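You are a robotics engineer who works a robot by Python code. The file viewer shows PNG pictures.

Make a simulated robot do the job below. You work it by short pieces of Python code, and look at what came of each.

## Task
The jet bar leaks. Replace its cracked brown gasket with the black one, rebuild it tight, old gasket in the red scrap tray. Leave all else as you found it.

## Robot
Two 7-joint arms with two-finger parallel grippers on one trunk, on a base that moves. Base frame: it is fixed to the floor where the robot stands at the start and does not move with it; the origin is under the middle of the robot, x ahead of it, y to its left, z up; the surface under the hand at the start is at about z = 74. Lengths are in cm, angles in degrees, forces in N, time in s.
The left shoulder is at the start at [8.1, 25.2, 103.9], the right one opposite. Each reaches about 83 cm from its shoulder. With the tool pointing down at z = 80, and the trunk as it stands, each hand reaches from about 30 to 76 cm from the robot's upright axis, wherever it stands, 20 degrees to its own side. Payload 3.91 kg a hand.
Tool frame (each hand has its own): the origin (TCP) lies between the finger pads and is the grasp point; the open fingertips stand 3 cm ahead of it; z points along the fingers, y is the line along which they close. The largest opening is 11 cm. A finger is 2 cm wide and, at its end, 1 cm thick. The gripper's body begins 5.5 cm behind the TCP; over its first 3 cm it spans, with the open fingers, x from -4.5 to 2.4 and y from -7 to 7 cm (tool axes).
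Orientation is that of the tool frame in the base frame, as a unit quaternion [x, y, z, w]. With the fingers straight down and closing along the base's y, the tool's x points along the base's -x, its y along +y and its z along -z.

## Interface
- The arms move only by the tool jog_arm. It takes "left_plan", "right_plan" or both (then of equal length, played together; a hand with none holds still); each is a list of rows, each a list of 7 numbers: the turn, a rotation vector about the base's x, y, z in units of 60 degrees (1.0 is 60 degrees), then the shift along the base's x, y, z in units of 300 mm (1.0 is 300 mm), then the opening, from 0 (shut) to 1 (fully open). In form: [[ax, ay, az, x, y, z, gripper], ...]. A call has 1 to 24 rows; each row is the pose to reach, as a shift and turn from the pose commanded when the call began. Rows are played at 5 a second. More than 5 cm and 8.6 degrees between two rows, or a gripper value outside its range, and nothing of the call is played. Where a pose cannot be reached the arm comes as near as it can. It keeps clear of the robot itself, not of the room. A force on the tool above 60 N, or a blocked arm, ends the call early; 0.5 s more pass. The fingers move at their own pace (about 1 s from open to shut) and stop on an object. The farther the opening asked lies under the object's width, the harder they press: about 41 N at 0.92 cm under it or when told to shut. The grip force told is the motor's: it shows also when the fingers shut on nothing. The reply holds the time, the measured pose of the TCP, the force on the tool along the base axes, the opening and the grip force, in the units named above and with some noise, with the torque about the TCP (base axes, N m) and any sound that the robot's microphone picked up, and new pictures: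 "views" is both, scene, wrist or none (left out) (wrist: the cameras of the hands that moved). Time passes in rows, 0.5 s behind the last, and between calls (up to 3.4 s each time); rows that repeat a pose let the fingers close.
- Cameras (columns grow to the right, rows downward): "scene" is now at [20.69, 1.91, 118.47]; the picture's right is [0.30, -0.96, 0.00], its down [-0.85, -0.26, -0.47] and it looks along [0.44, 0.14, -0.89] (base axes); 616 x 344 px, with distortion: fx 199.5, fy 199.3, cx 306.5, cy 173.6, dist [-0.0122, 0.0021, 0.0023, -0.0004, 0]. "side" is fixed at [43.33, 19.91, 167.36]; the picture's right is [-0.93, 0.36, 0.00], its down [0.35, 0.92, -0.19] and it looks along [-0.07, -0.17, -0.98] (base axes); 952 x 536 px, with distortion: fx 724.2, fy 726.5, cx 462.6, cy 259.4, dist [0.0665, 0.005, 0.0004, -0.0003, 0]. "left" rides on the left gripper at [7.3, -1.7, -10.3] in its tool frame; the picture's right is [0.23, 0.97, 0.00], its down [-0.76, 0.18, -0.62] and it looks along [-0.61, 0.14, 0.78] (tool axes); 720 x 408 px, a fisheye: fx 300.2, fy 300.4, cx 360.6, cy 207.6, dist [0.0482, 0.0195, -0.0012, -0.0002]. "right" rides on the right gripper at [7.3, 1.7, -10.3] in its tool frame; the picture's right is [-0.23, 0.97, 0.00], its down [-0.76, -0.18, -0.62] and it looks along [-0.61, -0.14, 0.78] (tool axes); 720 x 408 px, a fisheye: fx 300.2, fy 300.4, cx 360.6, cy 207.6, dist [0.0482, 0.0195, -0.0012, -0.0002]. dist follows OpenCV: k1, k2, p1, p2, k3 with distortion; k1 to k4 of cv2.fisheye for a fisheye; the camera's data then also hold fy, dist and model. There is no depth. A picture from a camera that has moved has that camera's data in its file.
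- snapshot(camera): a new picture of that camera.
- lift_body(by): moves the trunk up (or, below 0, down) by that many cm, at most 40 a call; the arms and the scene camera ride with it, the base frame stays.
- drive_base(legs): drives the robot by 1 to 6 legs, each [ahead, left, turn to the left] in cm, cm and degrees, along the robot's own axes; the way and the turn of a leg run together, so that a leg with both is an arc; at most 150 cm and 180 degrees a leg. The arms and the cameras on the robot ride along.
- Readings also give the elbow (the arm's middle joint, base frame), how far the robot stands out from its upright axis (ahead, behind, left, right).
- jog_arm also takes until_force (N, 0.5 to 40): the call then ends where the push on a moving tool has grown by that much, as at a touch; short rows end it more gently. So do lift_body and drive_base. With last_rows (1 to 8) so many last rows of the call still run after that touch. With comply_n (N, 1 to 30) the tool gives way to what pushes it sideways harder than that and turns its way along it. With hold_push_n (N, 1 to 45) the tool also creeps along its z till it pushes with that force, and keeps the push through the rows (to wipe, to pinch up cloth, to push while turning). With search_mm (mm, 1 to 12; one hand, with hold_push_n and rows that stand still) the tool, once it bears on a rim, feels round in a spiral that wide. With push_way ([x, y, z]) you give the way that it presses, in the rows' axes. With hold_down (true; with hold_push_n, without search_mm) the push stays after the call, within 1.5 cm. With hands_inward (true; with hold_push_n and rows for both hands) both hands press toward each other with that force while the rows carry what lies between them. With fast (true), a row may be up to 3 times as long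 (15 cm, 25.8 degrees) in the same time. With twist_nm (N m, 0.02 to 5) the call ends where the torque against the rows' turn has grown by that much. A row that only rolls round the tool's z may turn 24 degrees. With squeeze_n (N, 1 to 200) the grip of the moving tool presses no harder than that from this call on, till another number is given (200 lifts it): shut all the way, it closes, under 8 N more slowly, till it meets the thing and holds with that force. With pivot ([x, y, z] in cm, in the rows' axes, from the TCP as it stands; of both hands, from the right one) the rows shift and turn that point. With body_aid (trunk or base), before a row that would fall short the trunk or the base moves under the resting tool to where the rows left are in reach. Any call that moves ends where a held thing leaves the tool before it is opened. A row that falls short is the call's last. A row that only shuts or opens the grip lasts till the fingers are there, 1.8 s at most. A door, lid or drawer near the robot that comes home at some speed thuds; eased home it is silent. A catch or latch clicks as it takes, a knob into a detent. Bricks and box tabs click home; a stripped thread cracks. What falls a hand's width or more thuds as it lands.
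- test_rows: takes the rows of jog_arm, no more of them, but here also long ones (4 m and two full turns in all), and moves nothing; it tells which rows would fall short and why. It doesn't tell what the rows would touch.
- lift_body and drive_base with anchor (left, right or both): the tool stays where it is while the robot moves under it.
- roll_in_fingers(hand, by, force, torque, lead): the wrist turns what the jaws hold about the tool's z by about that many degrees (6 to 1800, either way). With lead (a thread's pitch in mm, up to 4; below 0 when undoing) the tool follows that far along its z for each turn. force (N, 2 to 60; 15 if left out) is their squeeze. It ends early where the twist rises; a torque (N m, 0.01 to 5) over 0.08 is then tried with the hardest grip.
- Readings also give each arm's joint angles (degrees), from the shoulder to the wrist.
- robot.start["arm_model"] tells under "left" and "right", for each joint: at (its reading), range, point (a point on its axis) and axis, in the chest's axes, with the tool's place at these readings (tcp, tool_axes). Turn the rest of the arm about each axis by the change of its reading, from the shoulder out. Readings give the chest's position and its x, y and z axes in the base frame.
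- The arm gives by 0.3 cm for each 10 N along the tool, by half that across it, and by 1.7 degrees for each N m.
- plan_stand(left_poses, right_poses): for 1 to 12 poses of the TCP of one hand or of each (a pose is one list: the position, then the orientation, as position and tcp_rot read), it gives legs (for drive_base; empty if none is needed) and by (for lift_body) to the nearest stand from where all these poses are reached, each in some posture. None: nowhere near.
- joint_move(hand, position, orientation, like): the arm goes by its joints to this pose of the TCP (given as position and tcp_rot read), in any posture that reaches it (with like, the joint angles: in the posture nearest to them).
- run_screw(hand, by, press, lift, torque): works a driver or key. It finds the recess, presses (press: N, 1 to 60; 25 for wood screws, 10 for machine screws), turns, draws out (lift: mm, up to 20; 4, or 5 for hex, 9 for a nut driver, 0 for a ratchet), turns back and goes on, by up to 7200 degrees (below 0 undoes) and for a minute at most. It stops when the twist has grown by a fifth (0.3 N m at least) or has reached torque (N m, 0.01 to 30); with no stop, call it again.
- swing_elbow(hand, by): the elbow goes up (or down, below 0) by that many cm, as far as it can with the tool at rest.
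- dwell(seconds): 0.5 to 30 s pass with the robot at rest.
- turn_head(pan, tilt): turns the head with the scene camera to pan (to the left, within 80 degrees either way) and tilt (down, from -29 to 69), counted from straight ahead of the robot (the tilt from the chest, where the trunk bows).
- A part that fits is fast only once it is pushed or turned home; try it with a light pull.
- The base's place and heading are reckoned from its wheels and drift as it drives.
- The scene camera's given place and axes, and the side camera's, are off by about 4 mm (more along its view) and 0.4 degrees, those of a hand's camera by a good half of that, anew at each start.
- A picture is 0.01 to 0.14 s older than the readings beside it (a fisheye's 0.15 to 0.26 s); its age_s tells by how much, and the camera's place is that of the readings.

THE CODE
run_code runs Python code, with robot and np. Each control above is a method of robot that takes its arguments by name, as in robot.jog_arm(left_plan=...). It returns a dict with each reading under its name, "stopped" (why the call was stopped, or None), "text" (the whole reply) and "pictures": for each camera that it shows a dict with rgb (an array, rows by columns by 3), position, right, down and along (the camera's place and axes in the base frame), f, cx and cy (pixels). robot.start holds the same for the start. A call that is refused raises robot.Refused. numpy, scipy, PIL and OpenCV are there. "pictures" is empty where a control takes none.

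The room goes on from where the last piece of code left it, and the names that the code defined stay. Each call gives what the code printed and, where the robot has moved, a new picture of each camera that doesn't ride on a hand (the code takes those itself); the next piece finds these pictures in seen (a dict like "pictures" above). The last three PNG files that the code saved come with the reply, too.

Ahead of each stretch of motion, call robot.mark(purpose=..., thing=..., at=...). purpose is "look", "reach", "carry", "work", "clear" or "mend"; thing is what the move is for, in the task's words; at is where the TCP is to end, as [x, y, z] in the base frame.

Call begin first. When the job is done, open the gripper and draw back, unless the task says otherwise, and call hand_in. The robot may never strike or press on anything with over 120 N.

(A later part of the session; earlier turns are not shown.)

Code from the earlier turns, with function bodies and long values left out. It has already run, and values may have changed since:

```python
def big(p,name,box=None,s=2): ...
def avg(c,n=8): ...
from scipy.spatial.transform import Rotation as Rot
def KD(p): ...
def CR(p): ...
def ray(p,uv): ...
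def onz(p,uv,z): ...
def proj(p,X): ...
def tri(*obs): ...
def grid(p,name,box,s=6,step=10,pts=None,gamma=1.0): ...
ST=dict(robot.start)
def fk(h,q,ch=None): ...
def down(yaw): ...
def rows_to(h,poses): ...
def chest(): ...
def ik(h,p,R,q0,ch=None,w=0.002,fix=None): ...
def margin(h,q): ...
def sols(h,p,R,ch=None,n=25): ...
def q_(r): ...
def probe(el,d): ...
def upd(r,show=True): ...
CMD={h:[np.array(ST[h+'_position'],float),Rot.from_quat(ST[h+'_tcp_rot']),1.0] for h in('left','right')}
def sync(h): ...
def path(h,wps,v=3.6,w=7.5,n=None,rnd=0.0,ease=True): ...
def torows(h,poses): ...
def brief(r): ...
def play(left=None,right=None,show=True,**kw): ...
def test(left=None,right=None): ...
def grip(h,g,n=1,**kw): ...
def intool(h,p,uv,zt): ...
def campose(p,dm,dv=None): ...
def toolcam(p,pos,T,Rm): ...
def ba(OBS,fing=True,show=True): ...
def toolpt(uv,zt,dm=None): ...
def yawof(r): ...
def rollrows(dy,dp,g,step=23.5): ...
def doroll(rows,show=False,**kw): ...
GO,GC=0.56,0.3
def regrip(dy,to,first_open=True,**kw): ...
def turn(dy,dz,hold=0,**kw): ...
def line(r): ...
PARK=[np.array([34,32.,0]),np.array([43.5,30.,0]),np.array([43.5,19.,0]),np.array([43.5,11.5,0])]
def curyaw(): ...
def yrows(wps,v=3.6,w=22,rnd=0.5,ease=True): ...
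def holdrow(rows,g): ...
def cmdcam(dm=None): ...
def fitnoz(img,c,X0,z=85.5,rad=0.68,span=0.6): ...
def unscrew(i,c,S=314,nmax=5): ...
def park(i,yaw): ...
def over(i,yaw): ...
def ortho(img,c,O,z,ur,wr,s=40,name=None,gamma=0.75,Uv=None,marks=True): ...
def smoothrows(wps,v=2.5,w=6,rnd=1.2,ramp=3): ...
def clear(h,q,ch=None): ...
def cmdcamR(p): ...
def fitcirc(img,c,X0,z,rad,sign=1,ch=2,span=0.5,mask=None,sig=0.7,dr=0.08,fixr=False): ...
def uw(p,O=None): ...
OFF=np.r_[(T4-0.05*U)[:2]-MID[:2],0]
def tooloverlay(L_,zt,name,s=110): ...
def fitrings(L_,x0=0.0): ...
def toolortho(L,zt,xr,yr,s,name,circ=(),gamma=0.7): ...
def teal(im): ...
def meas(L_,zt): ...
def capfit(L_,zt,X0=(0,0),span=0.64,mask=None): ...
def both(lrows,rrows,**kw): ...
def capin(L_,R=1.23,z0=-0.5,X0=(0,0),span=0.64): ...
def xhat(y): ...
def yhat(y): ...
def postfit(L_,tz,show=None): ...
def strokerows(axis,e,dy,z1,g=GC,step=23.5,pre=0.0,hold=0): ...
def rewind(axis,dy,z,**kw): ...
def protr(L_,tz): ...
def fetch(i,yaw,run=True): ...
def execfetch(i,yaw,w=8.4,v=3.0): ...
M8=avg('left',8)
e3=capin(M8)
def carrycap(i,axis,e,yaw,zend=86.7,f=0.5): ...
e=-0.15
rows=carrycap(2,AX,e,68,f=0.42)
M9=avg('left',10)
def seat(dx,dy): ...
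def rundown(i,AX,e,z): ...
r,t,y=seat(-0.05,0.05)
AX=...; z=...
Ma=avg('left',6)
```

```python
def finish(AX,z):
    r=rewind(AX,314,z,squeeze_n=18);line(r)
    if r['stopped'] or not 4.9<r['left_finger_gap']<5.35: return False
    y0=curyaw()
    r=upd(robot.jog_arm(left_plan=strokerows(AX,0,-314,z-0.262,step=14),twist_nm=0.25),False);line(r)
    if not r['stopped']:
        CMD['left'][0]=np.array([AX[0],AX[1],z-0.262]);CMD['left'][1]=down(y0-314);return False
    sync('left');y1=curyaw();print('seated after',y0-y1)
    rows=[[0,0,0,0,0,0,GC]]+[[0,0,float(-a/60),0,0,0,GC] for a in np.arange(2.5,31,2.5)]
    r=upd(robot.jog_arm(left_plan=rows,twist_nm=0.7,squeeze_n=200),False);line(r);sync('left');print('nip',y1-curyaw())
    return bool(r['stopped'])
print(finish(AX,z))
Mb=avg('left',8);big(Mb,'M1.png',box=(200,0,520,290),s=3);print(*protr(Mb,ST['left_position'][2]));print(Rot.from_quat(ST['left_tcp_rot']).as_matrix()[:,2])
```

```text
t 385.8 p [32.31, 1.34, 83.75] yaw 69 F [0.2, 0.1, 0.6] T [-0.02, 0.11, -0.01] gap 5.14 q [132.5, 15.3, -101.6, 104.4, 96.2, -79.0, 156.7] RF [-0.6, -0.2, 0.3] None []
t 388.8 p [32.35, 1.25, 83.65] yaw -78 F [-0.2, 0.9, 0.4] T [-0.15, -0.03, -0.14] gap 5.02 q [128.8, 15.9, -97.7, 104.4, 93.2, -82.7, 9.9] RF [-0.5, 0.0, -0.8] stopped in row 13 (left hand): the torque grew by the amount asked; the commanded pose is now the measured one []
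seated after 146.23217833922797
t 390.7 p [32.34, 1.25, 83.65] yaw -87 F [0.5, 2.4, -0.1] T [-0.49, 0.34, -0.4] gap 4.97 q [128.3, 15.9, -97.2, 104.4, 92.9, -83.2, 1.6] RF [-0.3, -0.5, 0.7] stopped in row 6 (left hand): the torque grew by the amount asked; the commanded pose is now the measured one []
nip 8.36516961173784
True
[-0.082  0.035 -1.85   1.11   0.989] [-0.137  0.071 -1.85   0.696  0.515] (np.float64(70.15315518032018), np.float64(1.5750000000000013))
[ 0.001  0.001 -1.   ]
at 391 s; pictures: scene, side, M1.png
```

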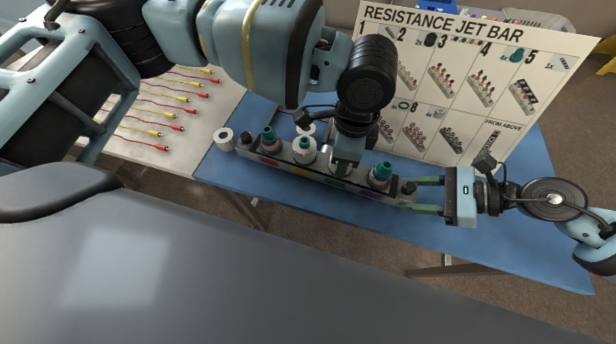

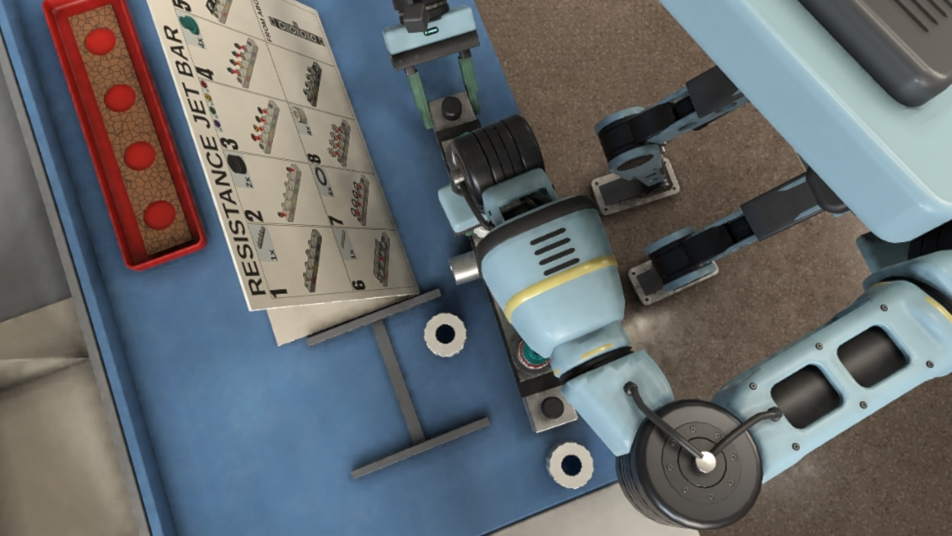

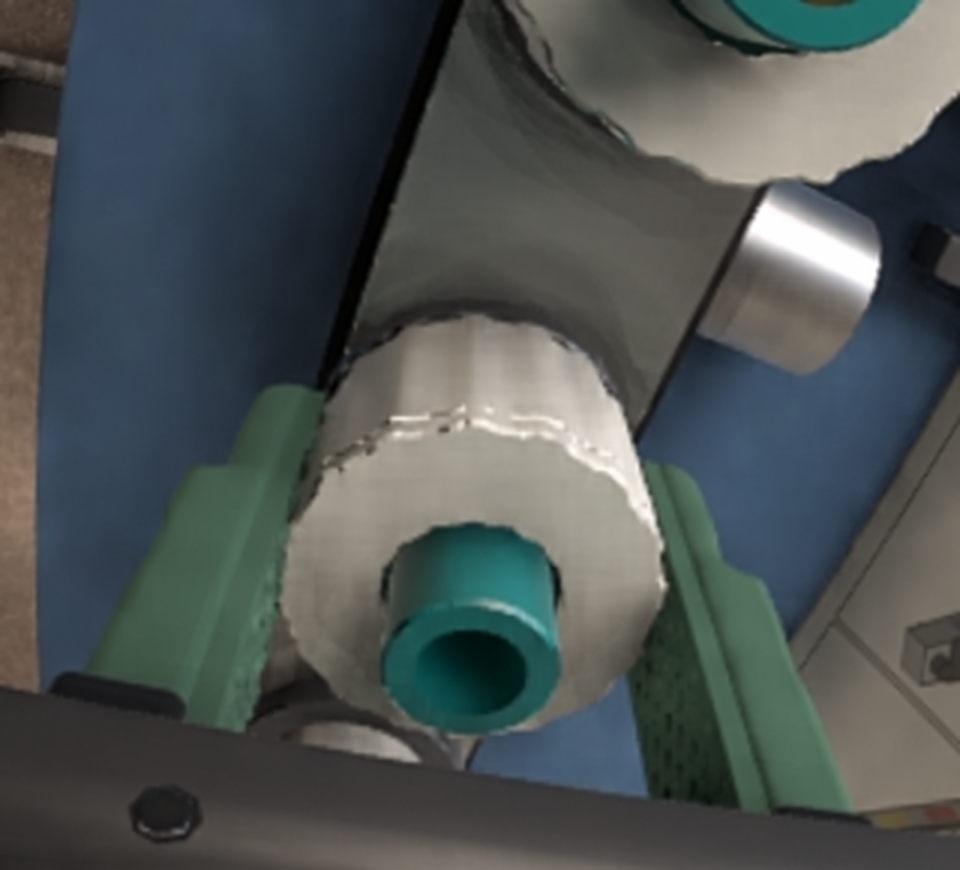

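```python
CMD['left'][1]=down(curyaw())
def fetch(i,yaw):
    p=CMD['left'][0].copy();y0=curyaw();g=PARK[i]+OFF+[0,-0.08,77.6];dy=yaw-y0
    a=p+(g-p)*0.68;b=p+(g-p)*0.95
    wps=[([p[0],p[1],89.8],y0+dy*0.15,0.68),([a[0],a[1],90.6],y0+dy*0.62,None),([b[0],b[1],87.0],y0+dy*0.85,None),([g[0],g[1],81.8],yaw,0.66),(g,yaw,0.58)]
    return g,wps
g,wps=fetch(0,79)
rows=smoothrows(wps,v=3.0,w=8.5,rnd=0.9,ramp=1);A=np.array(rows);print(len(rows))
print(np.round(np.c_[A[:,3:6]*30+CMD['left'][0],A[:,2]*60+curyaw(),np.diff(np.r_[0,A[:,2]*60])],1))
tx=robot.test_rows(left_plan=rows)['text'];print(tx)
if len(rows)<=23 and 'every row is in reach' in tx:
    r=execfetch(0,79,w=8.5);line(r);print(Rot.from_quat(r['left_tcp_rot']).as_matrix()[:,2],CMD['left'][0])
    M8=avg('left',8);e1=capin(M8);print(e1);big(M8,'M1.png',box=(200,0,520,290),s=3)
```

```text
22
[[ 32.3   1.2  84.7 -82.4   4.2]
 [ 32.3   1.2  86.8 -73.9   8.5]
 [ 32.4   1.4  88.7 -65.5   8.5]
 [ 32.4   2.7  89.7 -57.    8.5]
 [ 32.5   4.8  89.9 -48.6   8.5]
 [ 32.7   7.1  90.  -40.1   8.5]
 [ 32.8   9.4  90.1 -31.7   8.5]
 [ 32.9  11.7  90.2 -23.2   8.5]
 [ 33.   14.   90.3 -14.8   8.5]
 [ 33.2  16.3  90.4  -6.3   8.5]
 [ 33.3  18.6  90.5   2.2   8.5]
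 [ 33.4  20.9  90.5  10.6   8.5]
 [ 33.5  23.   90.2  19.1   8.5]
 [ 33.7  24.9  89.5  27.5   8.5]
 [ 33.8  26.7  88.7  36.    8.5]
 [ 33.9  28.6  87.9  44.4   8.5]
 [ 33.9  30.2  86.9  52.9   8.5]
 [ 34.   31.2  85.5  61.3   8.5]
 [ 34.   31.7  83.7  69.8   8.5]
 [ 34.1  32.1  81.7  76.4   6.7]
 [ 34.1  32.3  79.1  79.    2.6]
 [ 34.1  32.3  77.6  79.    0. ]]
every row is in reach
t 396.5 p [34.0, 32.22, 77.49] yaw 79 F [-0.3, 0.1, 0.2] T [0.04, -0.02, 0.04] gap 5.02 q [128.2, 63.2, -108.7, 114.6, 85.7, -75.8, 131.0] RF [-0.1, -0.1, 0.8] None []
[ 0.  0. -1.] [34.065 32.294 77.6  ]
[ 0.203 -0.029 -0.691  0.975]
at 397 s; pictures: scene, side, M1.png
```

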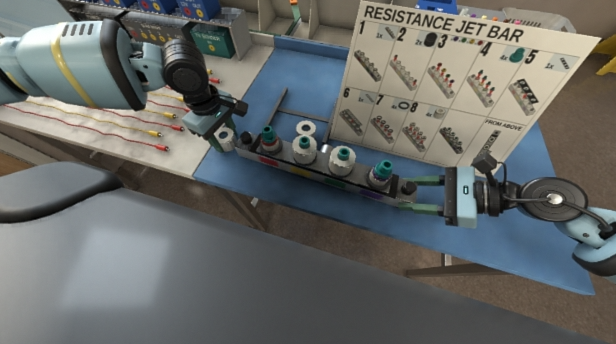

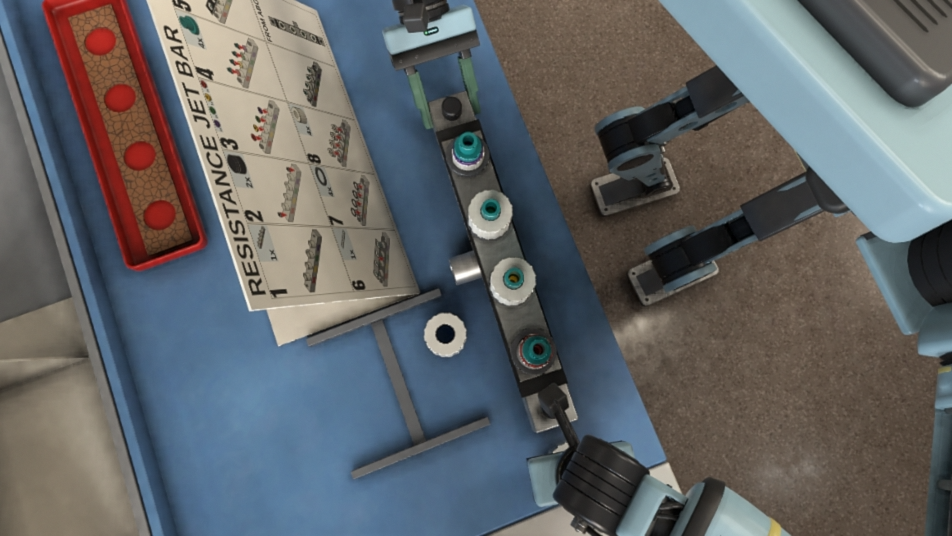

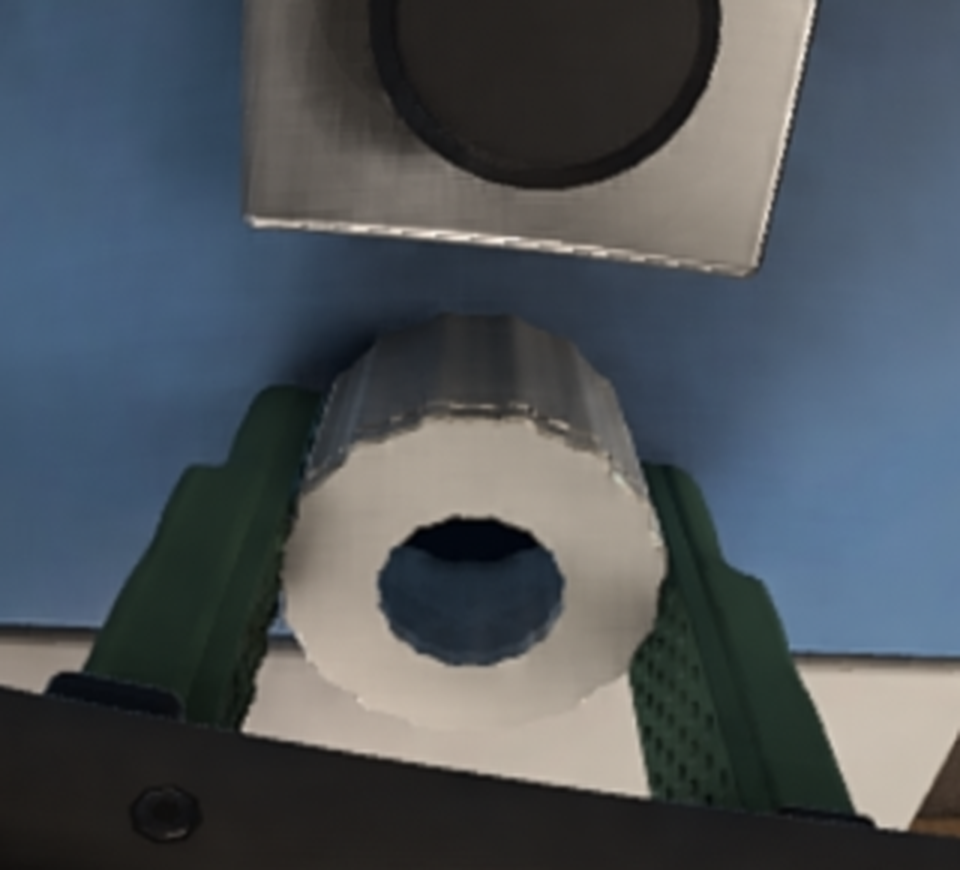

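```python
AX=np.array([33.36,18.38,0]);e=-0.17
t=AX+e*xhat(83);p=CMD['left'][0].copy()
robot.mark(purpose='carry',thing='cap nut 1, onto the red post',at=[float(t[0]),float(t[1]),84.6])
m=p*0.45+t*0.55
rows=smoothrows([([p[0],p[1],85.5],None,None),([m[0],m[1],91.0],81,None),([t[0],t[1],91.0],83,None),([t[0],t[1],86.7],83,None)],v=3.0,w=7,rnd=0.7,ramp=3)
print(np.round(np.array(rows)[:,3:6]*30+p,1))
r=doroll(rows);line(r)
M9=avg('left',10);o=postfit(M9,r['left_position'][2]*0.5+86.55*0.5,True);print(capin(M9))
```

```text
[[34.1 32.3 78.3]
 [34.1 32.3 79.7]
 [34.1 32.3 81.8]
 [34.1 32.1 84.5]
 [34.  30.8 86.6]
 [33.9 28.6 88.2]
 [33.8 26.3 89.8]
 [33.6 23.9 90.8]
 [33.5 21.2 91. ]
 [33.4 19.1 90.3]
 [33.4 18.5 88.8]
 [33.4 18.5 87.4]
 [33.4 18.5 86.7]]
t 399.5 p [33.52, 18.66, 86.76] yaw 83 F [0.3, 0.7, -0.3] T [-0.02, 0.0, 0.01] gap 4.98 q [137.5, 44.4, -102.5, 117.5, 97.2, -83.2, 155.1] RF [0.0, -0.1, 0.4] None []
noz [0.353 0.08  1.155 1.107 0.963]
ring [-0.341 -0.246  6.605  2.734  0.376]
neck [-0.02   0.316  6.605  2.032  0.513]
[ 0.116  0.007 -0.594  0.919]
at 400 s; pictures: scene, side, o1.png, o2.png
```

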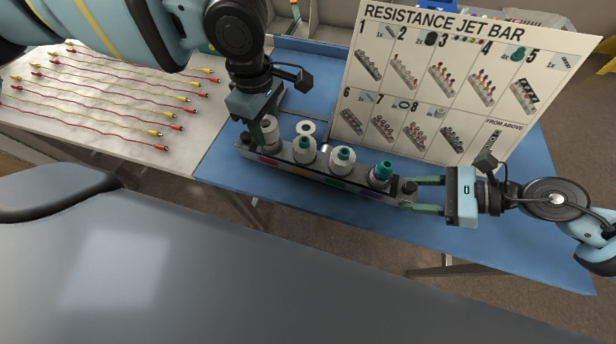

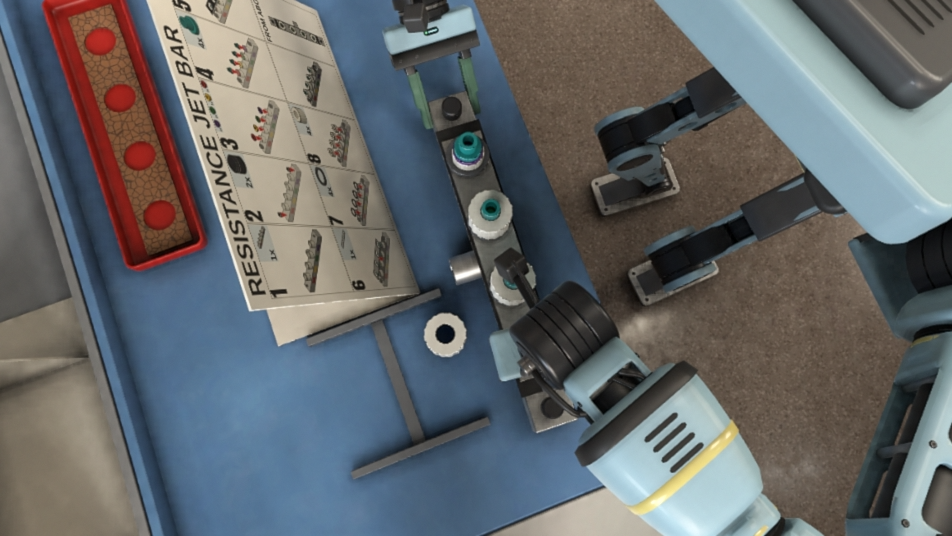

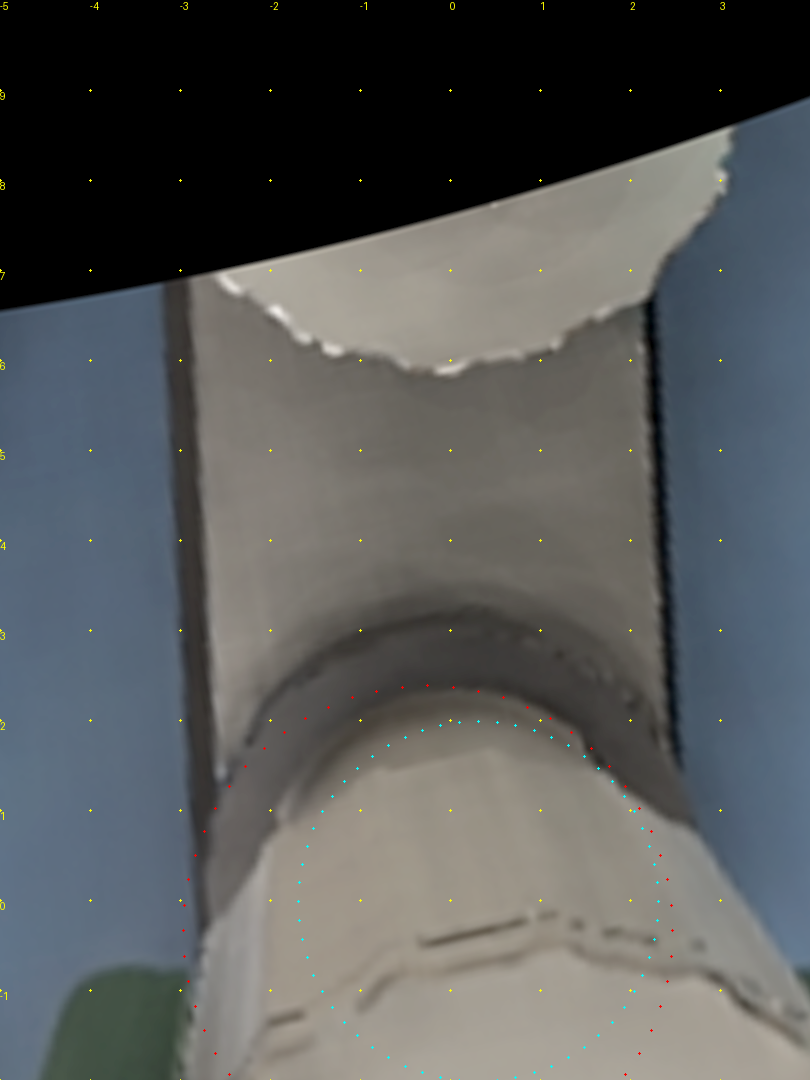

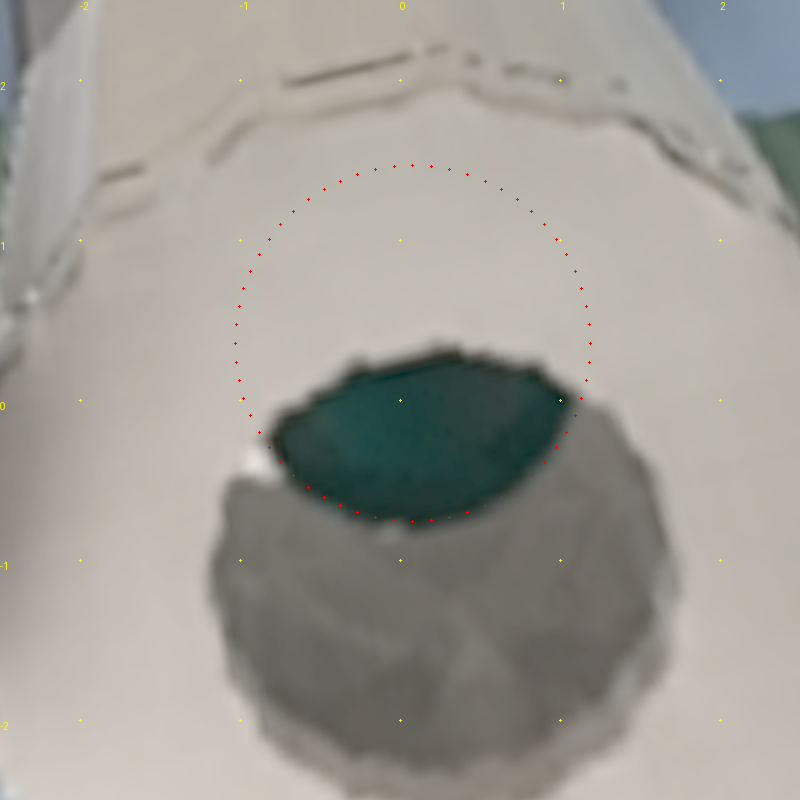

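```python
e=-0.15
r,t,y=seat(0.18,0.06);line(r)
if r['stopped'] and 84.3<r['left_position'][2]<84.9:
    AX=t-e*xhat(y);AX[2]=0
    ok,AX,z=rundown(0,AX,e,min(CMD['left'][0][2],84.63));print(ok,AX,z)
Ma=avg('left',6);big(Ma,'M1.png',box=(200,0,520,290),s=3);print(*protr(Ma,ST['left_position'][2]))
```

```text
t=401.4 stopped=stopped in row 7 (left hand): the force on the tool changed by as much as was asked; the commanded pose now lies on the row's line, as far along as the tool got
left p=[33.24, 18.4, 85.24] yaw=83.1 z=[0.0, 0.003, -1.0] F=[0.6, 0.0, -1.3] T=[-0.02, 0.01, 0.01] gap=4.98 grip=40.8 q=[135.8, 44.2, -103.0, 117.7, 95.4, -82.1, 155.6]
right p=[31.36, -16.46, 77.95] yaw=-93.4 z=[0.048, 0.82, -0.571] F=[-1.0, 1.1, -0.7] T=[-0.3, -0.09, -0.3] gap=5.39 grip=40.7 q=[99.6, 65.4, -88.3, 117.1, -60.0, 37.0, -62.7]
left joints allow a turn about the tool's z of: [320.0, -10.0]
stopped in row 7 (left hand): the force on the tool changed by as much as was asked; the commanded pose now lies on the row's line, as far along as the tool got
t 401.4 p [33.24, 18.4, 85.24] yaw 83 F [0.6, 0.0, -1.3] T [-0.02, 0.01, 0.01] gap 4.98 q [135.8, 44.2, -103.0, 117.7, 95.4, -82.1, 155.6] RF [-1.0, 1.1, -0.7] stopped in row 7 (left hand): the force on the tool changed by as much as was asked; the commanded pose now lies on the row's line, as far along as the tool got []
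[-0.058 -0.027 -0.26   1.122  0.859] [-0.049 -0.    -0.26   0.692  0.857] (np.float64(12.67196880481789), np.float64(0.2))
at 401 s; pictures: scene, side, M1.png
```

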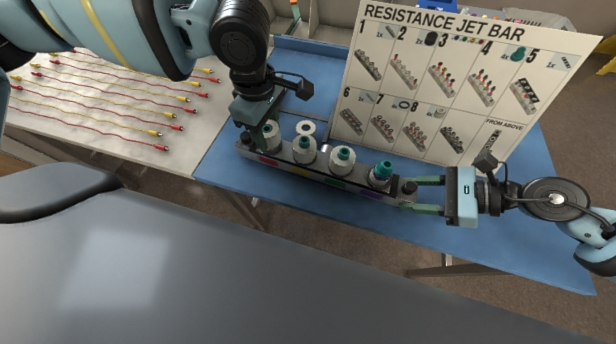

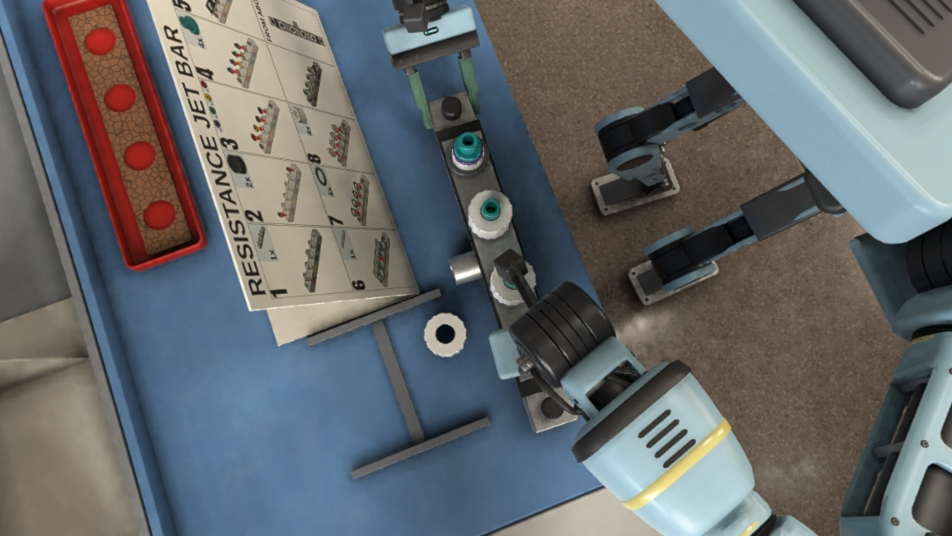

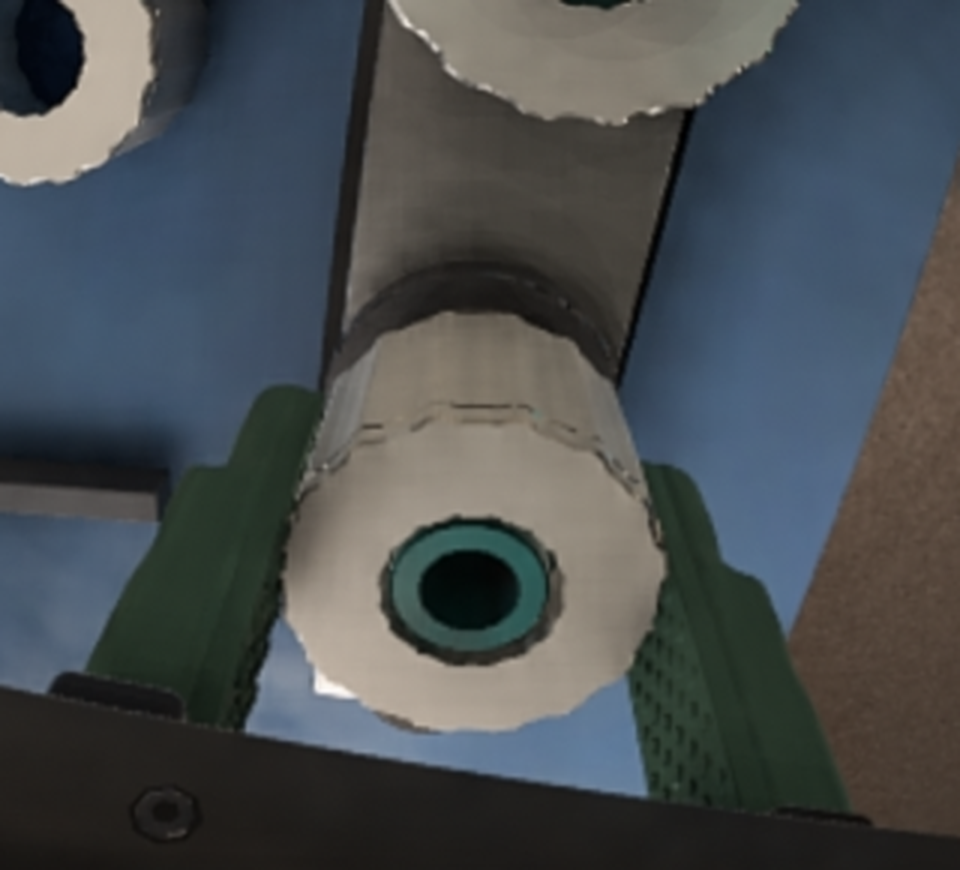

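```python
t=CMD['left'][0]-0.15*xhat(y);z0=t[2]
rows=yrows([([t[0],t[1],z0+0.03],None,None)],v=1,ease=False)*2
rows+=[rows[0][:5]+[float((zz-z0)/30),GC] for zz in(85.05,84.85,84.6,84.35,84.1)]
r=doroll(rows,until_force=3);line(r)
CMD['left'][0][:2]=t[:2];CMD['left'][1]=down(y)
if r['stopped'] and 84.3<r['left_position'][2]<84.85:
    AX=t-e*xhat(y);AX[2]=0
    ok,AX,z=rundown(0,AX,e,min(CMD['left'][0][2],84.63));print(ok,AX,z)
Ma=avg('left',6);big(Ma,'M1.png',box=(200,0,520,290),s=3);print(*protr(Ma,ST['left_position'][2]))
```

```text
t=403.3 stopped=stopped in row 7 (left hand): the force on the tool changed by as much as was asked; the commanded pose now lies on the row's line, as far along as the tool got
left p=[33.44, 18.49, 84.65] yaw=83.1 z=[-0.001, 0.004, -1.0] F=[-0.1, 0.6, 0.8] T=[0.01, -0.03, -0.02] gap=4.97 grip=40.8 q=[134.9, 44.2, -103.4, 117.7, 94.5, -81.6, 155.7]
right p=[31.36, -16.46, 77.95] yaw=-93.1 z=[0.043, 0.819, -0.572] F=[-0.5, 0.8, 0.0] T=[-0.27, -0.1, -0.25] gap=5.39 grip=40.5 q=[99.6, 65.4, -88.4, 117.1, -60.0, 37.0, -62.7]
left joints allow a turn about the tool's z of: [320.0, -10.0]
stopped in row 7 (left hand): the force on the tool changed by as much as was asked; the commanded pose now lies on the row's line, as far along as the tool got
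t 403.3 p [33.44, 18.49, 84.65] yaw 83 F [-0.1, 0.6, 0.8] T [0.01, -0.03, -0.02] gap 4.97 q [134.9, 44.2, -103.4, 117.7, 94.5, -81.6, 155.7] RF [-0.5, 0.8, 0.0] stopped in row 7 (left hand): the force on the tool changed by as much as was asked; the commanded pose now lies on the row's line, as far along as the tool got []
t 406.4 p [33.3, 18.5, 84.24] yaw 130 F [0.7, 3.3, 2.6] T [-0.07, 0.01, 0.0] gap 4.97 q [129.7, 44.8, -97.8, 117.6, 92.1, -85.0, -157.7] RF [-1.2, -1.0, -0.1] None []
t 411.0 p [33.33, 18.28, 84.28] yaw 84 F [1.0, -0.6, 1.1] T [0.01, -0.02, 0.01] gap 5.13 q [133.1, 44.3, -101.8, 117.6, 93.5, -82.5, 156.2] RF [0.0, 0.4, -0.3] None []
t 414.3 p [33.39, 18.43, 84.0] yaw 129 F [-1.1, 0.1, 3.9] T [0.02, 0.05, 0.07] gap 5.13 q [129.1, 44.7, -97.8, 117.4, 91.8, -84.9, -158.2] RF [1.1, -0.1, 0.4] None []
t 418.4 p [33.31, 18.31, 83.93] yaw 84 F [0.8, -0.2, 0.6] T [0.05, -0.01, 0.03] gap 5.03 q [132.8, 44.3, -101.9, 117.6, 93.2, -82.2, 156.1] RF [-0.6, 0.7, -0.1] None []
t 421.7 p [33.43, 18.34, 83.73] yaw 130 F [-1.0, -1.4, 0.6] T [0.16, -0.06, 0.05] gap 5.02 q [128.3, 44.6, -97.9, 117.3, 91.0, -84.4, -157.9] RF [-0.2, 0.7, -0.3] None []
True [33.308 18.417  0.   ] 83.814
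[-0.1    0.049 -1.77   1.129  0.99 ] [-0.194  0.057 -1.77   0.706  0.531] (np.float64(22.032537822544885), np.float64(1.4750000000000012))
at 422 s; pictures: scene, side, M1.png
```

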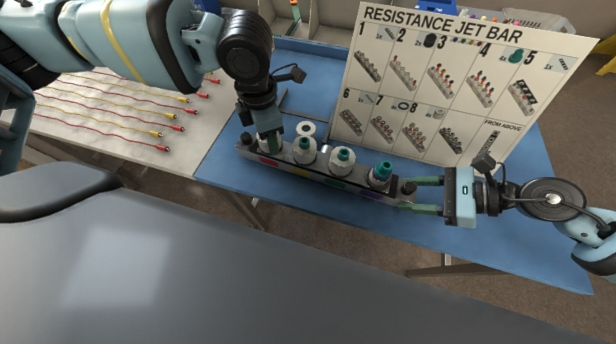

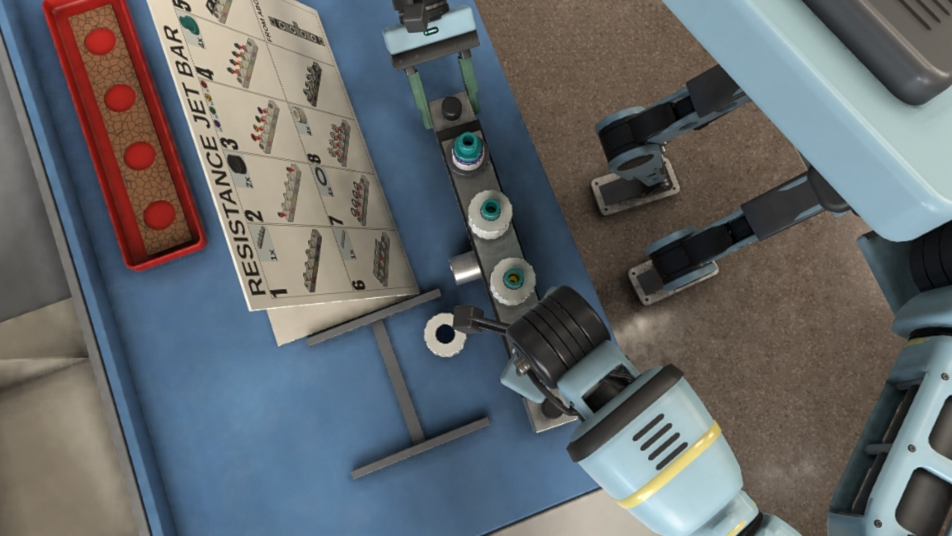

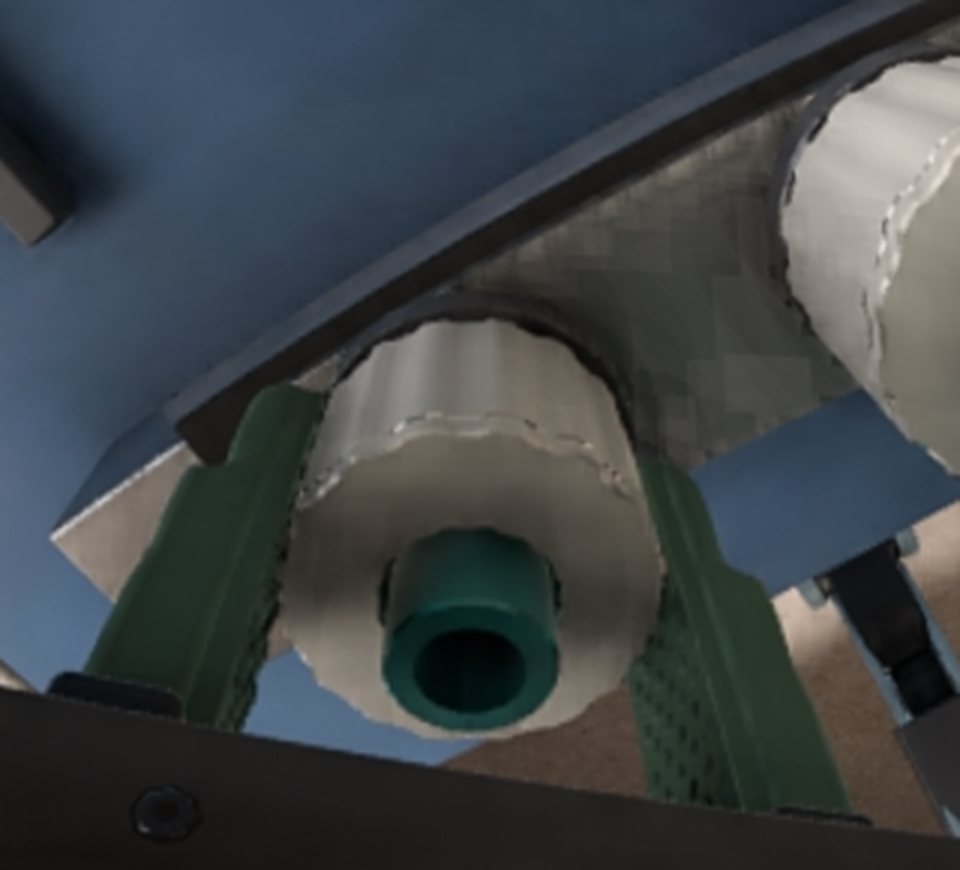

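```python
print(finish(AX,z))
Mb=avg('left',8);big(Mb,'M1.png',box=(200,0,520,290),s=3);print(*protr(Mb,ST['left_position'][2]));print(Rot.from_quat(ST['left_tcp_rot']).as_matrix()[:,2],curyaw())
```

```text
t 426.2 p [33.4, 18.32, 83.73] yaw 83 F [0.4, -1.0, 0.5] T [-0.01, 0.0, 0.07] gap 5.15 q [132.3, 44.3, -101.7, 117.6, 92.8, -82.2, 156.1] RF [-0.4, 0.6, -0.3] None []
t 429.3 p [33.36, 18.31, 83.59] yaw -69 F [-1.1, -0.4, -0.9] T [0.2, -0.08, -0.2] gap 4.98 q [128.5, 44.6, -99.0, 117.3, 90.8, -83.4, 3.8] RF [0.4, 0.5, -0.6] stopped in row 14 (left hand): the torque grew by the amount asked; the commanded pose is now the measured one []
seated after 151.90475375860183
t 430.9 p [33.35, 18.31, 83.59] yaw -75 F [0.6, -2.8, -0.2] T [0.5, 0.03, -0.07] gap 5.02 q [128.1, 44.7, -98.4, 117.4, 90.6, -83.6, -3.0] RF [-0.3, 1.4, -0.2] stopped in row 5 (left hand): the torque grew by the amount asked; the commanded pose is now the measured one []
nip 6.554235846636757
True
[-0.017  0.036 -1.91   1.105  0.9  ] [-0.083  0.042 -1.91   0.707  0.594] (np.float64(60.847230839358744), np.float64(1.6200000000000012))
[-0.001 -0.007 -1.   ] -75.45898960523857
at 431 s; pictures: scene, side, M1.png
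```

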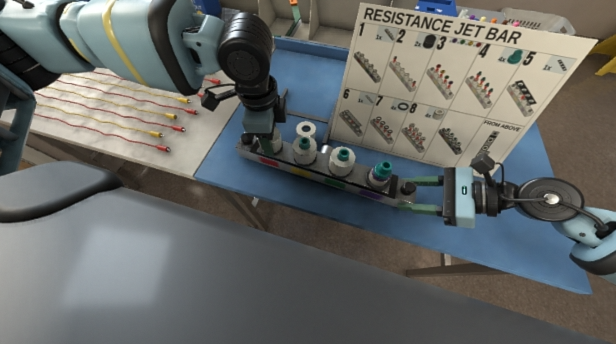

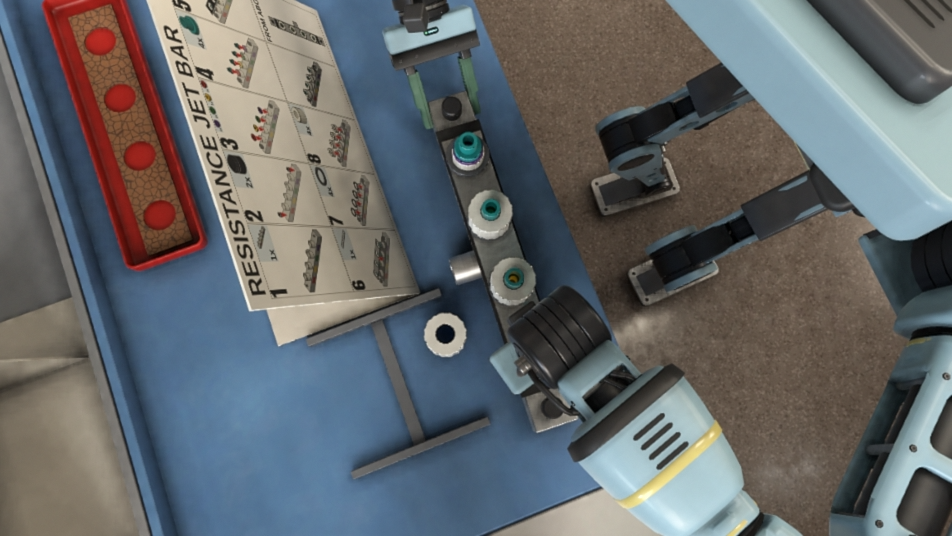

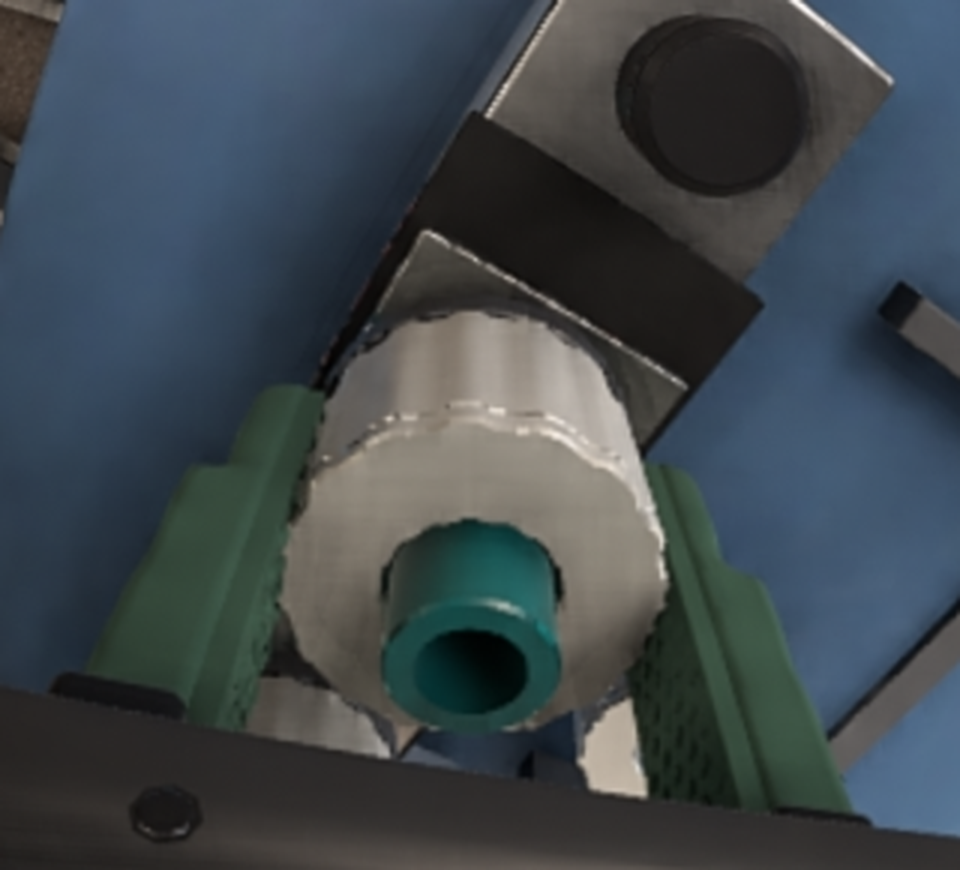

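```python
y_=curyaw();tilt=(down(y_)*CMD['left'][1].inv()).as_rotvec(degrees=True);print(tilt)
CMD['left'][1]=down(y_)
def fetch(i,yaw):
    p=CMD['left'][0].copy();y0=curyaw();g=PARK[i]+OFF+[0,-0.15,77.65];dy=yaw-y0
    a=p+(g-p)*0.5;b=p+(g-p)*0.93
    wps=[([p[0],p[1],89.8],y0+dy*0.2,0.68),([a[0],a[1],90.4],y0+dy*0.5,None),([b[0],b[1],87.5],y0+dy*0.78,None),([g[0],g[1],81.8],yaw,0.66),(g,yaw,0.58)]
    return g,wps
g,wps=fetch(3,62)
rows=smoothrows(wps,v=3.0,w=8.0,rnd=0.9,ramp=1);A=np.array(rows);print(len(rows))
print(np.round(np.c_[A[:,3:6]*30+CMD['left'][0],A[:,2]*60+curyaw(),np.diff(np.r_[0,A[:,2]*60])],1))
tx=robot.test_rows(left_plan=rows)['text'];print(tx)
if len(rows)<=23 and 'every row is in reach' in tx:
    r=execfetch(3,62,w=8.0);line(r);print(Rot.from_quat(r['left_tcp_rot']).as_matrix()[:,2],CMD['left'][0])
    M8=avg('left',8);e4=capin(M8);print(e4);big(M8,'M1.png',box=(200,0,520,290),s=3)
```

```text
[ 0.412 -0.029 -0.   ]
20
[[ 33.4  18.3  84.5 -71.6   3.9]
 [ 33.4  18.3  86.2 -63.7   7.8]
 [ 33.4  18.3  88.  -55.9   7.8]
 [ 33.6  18.2  89.4 -48.1   7.8]
 [ 34.2  17.7  89.9 -40.3   7.8]
 [ 35.1  17.2  90.  -32.5   7.8]
 [ 36.   16.6  90.1 -24.6   7.8]
 [ 36.8  16.   90.3 -16.8   7.8]
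 [ 37.7  15.4  90.3  -9.    7.8]
 [ 38.5  14.9  90.   -1.2   7.8]
 [ 39.3  14.4  89.4   6.6   7.8]
 [ 40.1  13.8  88.8  14.4   7.8]
 [ 40.9  13.3  88.2  22.3   7.8]
 [ 41.6  12.8  87.5  30.1   7.8]
 [ 42.   12.6  86.3  37.9   7.8]
 [ 42.2  12.5  84.9  45.7   7.8]
 [ 42.4  12.3  83.4  53.5   7.8]
 [ 42.5  12.3  81.6  59.6   6.1]
 [ 42.6  12.2  79.1  62.    2.4]
 [ 42.6  12.2  77.6  62.    0. ]]
every row is in reach
t 436.3 p [42.61, 12.31, 77.48] yaw 62 F [1.1, 0.0, -0.5] T [0.0, -0.03, -0.01] gap 5.11 q [125.2, 26.3, -105.2, 90.1, 91.4, -75.8, 125.8] RF [0.2, 0.3, 1.6] None []
[-0.001  0.006 -1.   ] [42.565 12.224 77.65 ]
[ 0.07  -0.02  -0.616  0.991]
at 436 s; pictures: scene, side, M1.png
```

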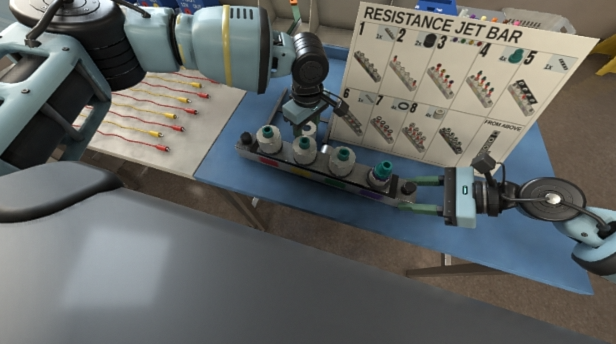

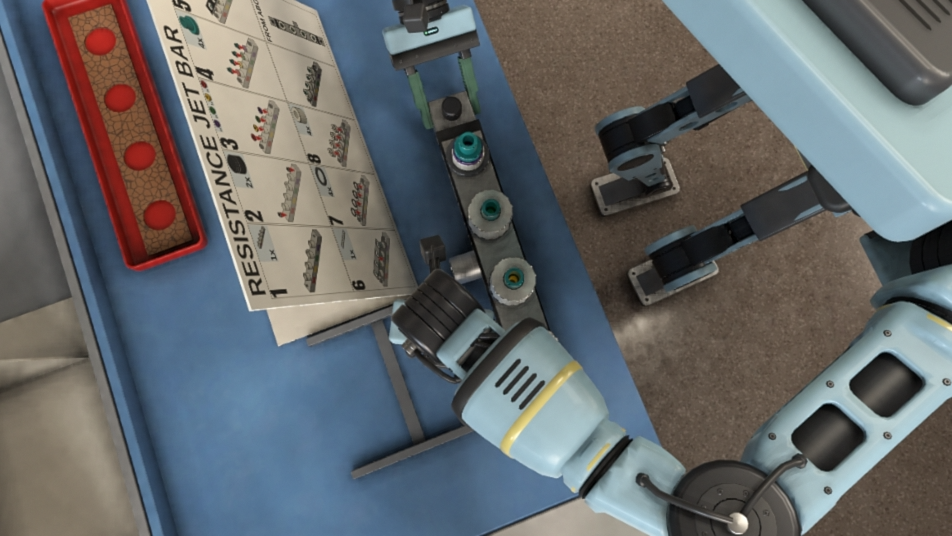

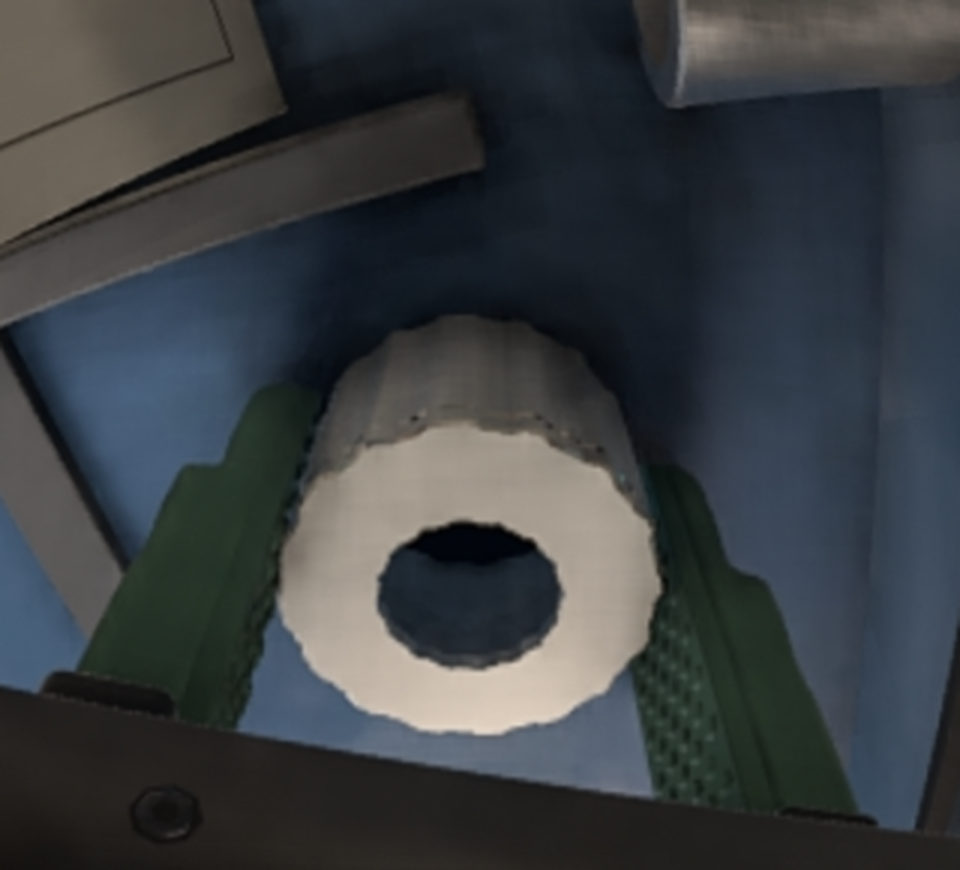

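```python
AX=np.array([31.83,-7.44,0]);e=-0.04
rows=carrycap(3,AX,e,65,f=0.4);print(np.round(np.array(rows)[:,3:6]*30+CMD['left'][0],1))
r=doroll(rows);line(r)
M9=avg('left',10);o=postfit(M9,r['left_position'][2]*0.5+86.55*0.5,True);print(capin(M9))
```

```text
[[42.6 12.2 78.4]
 [42.6 12.2 79.9]
 [42.6 12.2 82.1]
 [42.3 11.5 84.8]
 [41.5  9.6 86.7]
 [40.6  7.4 88.6]
 [39.6  5.2 90.4]
 [38.3  2.9 91.2]
 [36.7  0.3 91.1]
 [35.1 -2.2 91.1]
 [33.5 -4.7 91. ]
 [32.2 -6.8 90.5]
 [31.8 -7.4 88.9]
 [31.8 -7.4 87.4]
 [31.8 -7.4 86.7]]
t 439.7 p [31.9, -7.32, 86.68] yaw 65 F [-0.4, 0.8, 0.6] T [0.01, 0.03, -0.02] gap 5.11 q [134.3, 1.1, -98.8, 91.5, 100.7, -81.5, 154.2] RF [0.8, -0.4, -0.2] None []
noz [0.097 0.014 1.115 1.101 0.942]
ring [ 0.322 -0.093  6.565  2.726  0.44 ]
neck [-0.22  -0.022  6.565  2.031  0.459]
[ 0.064 -0.017 -0.607  0.979]
at 440 s; pictures: scene, side, o1.png, o2.png
```

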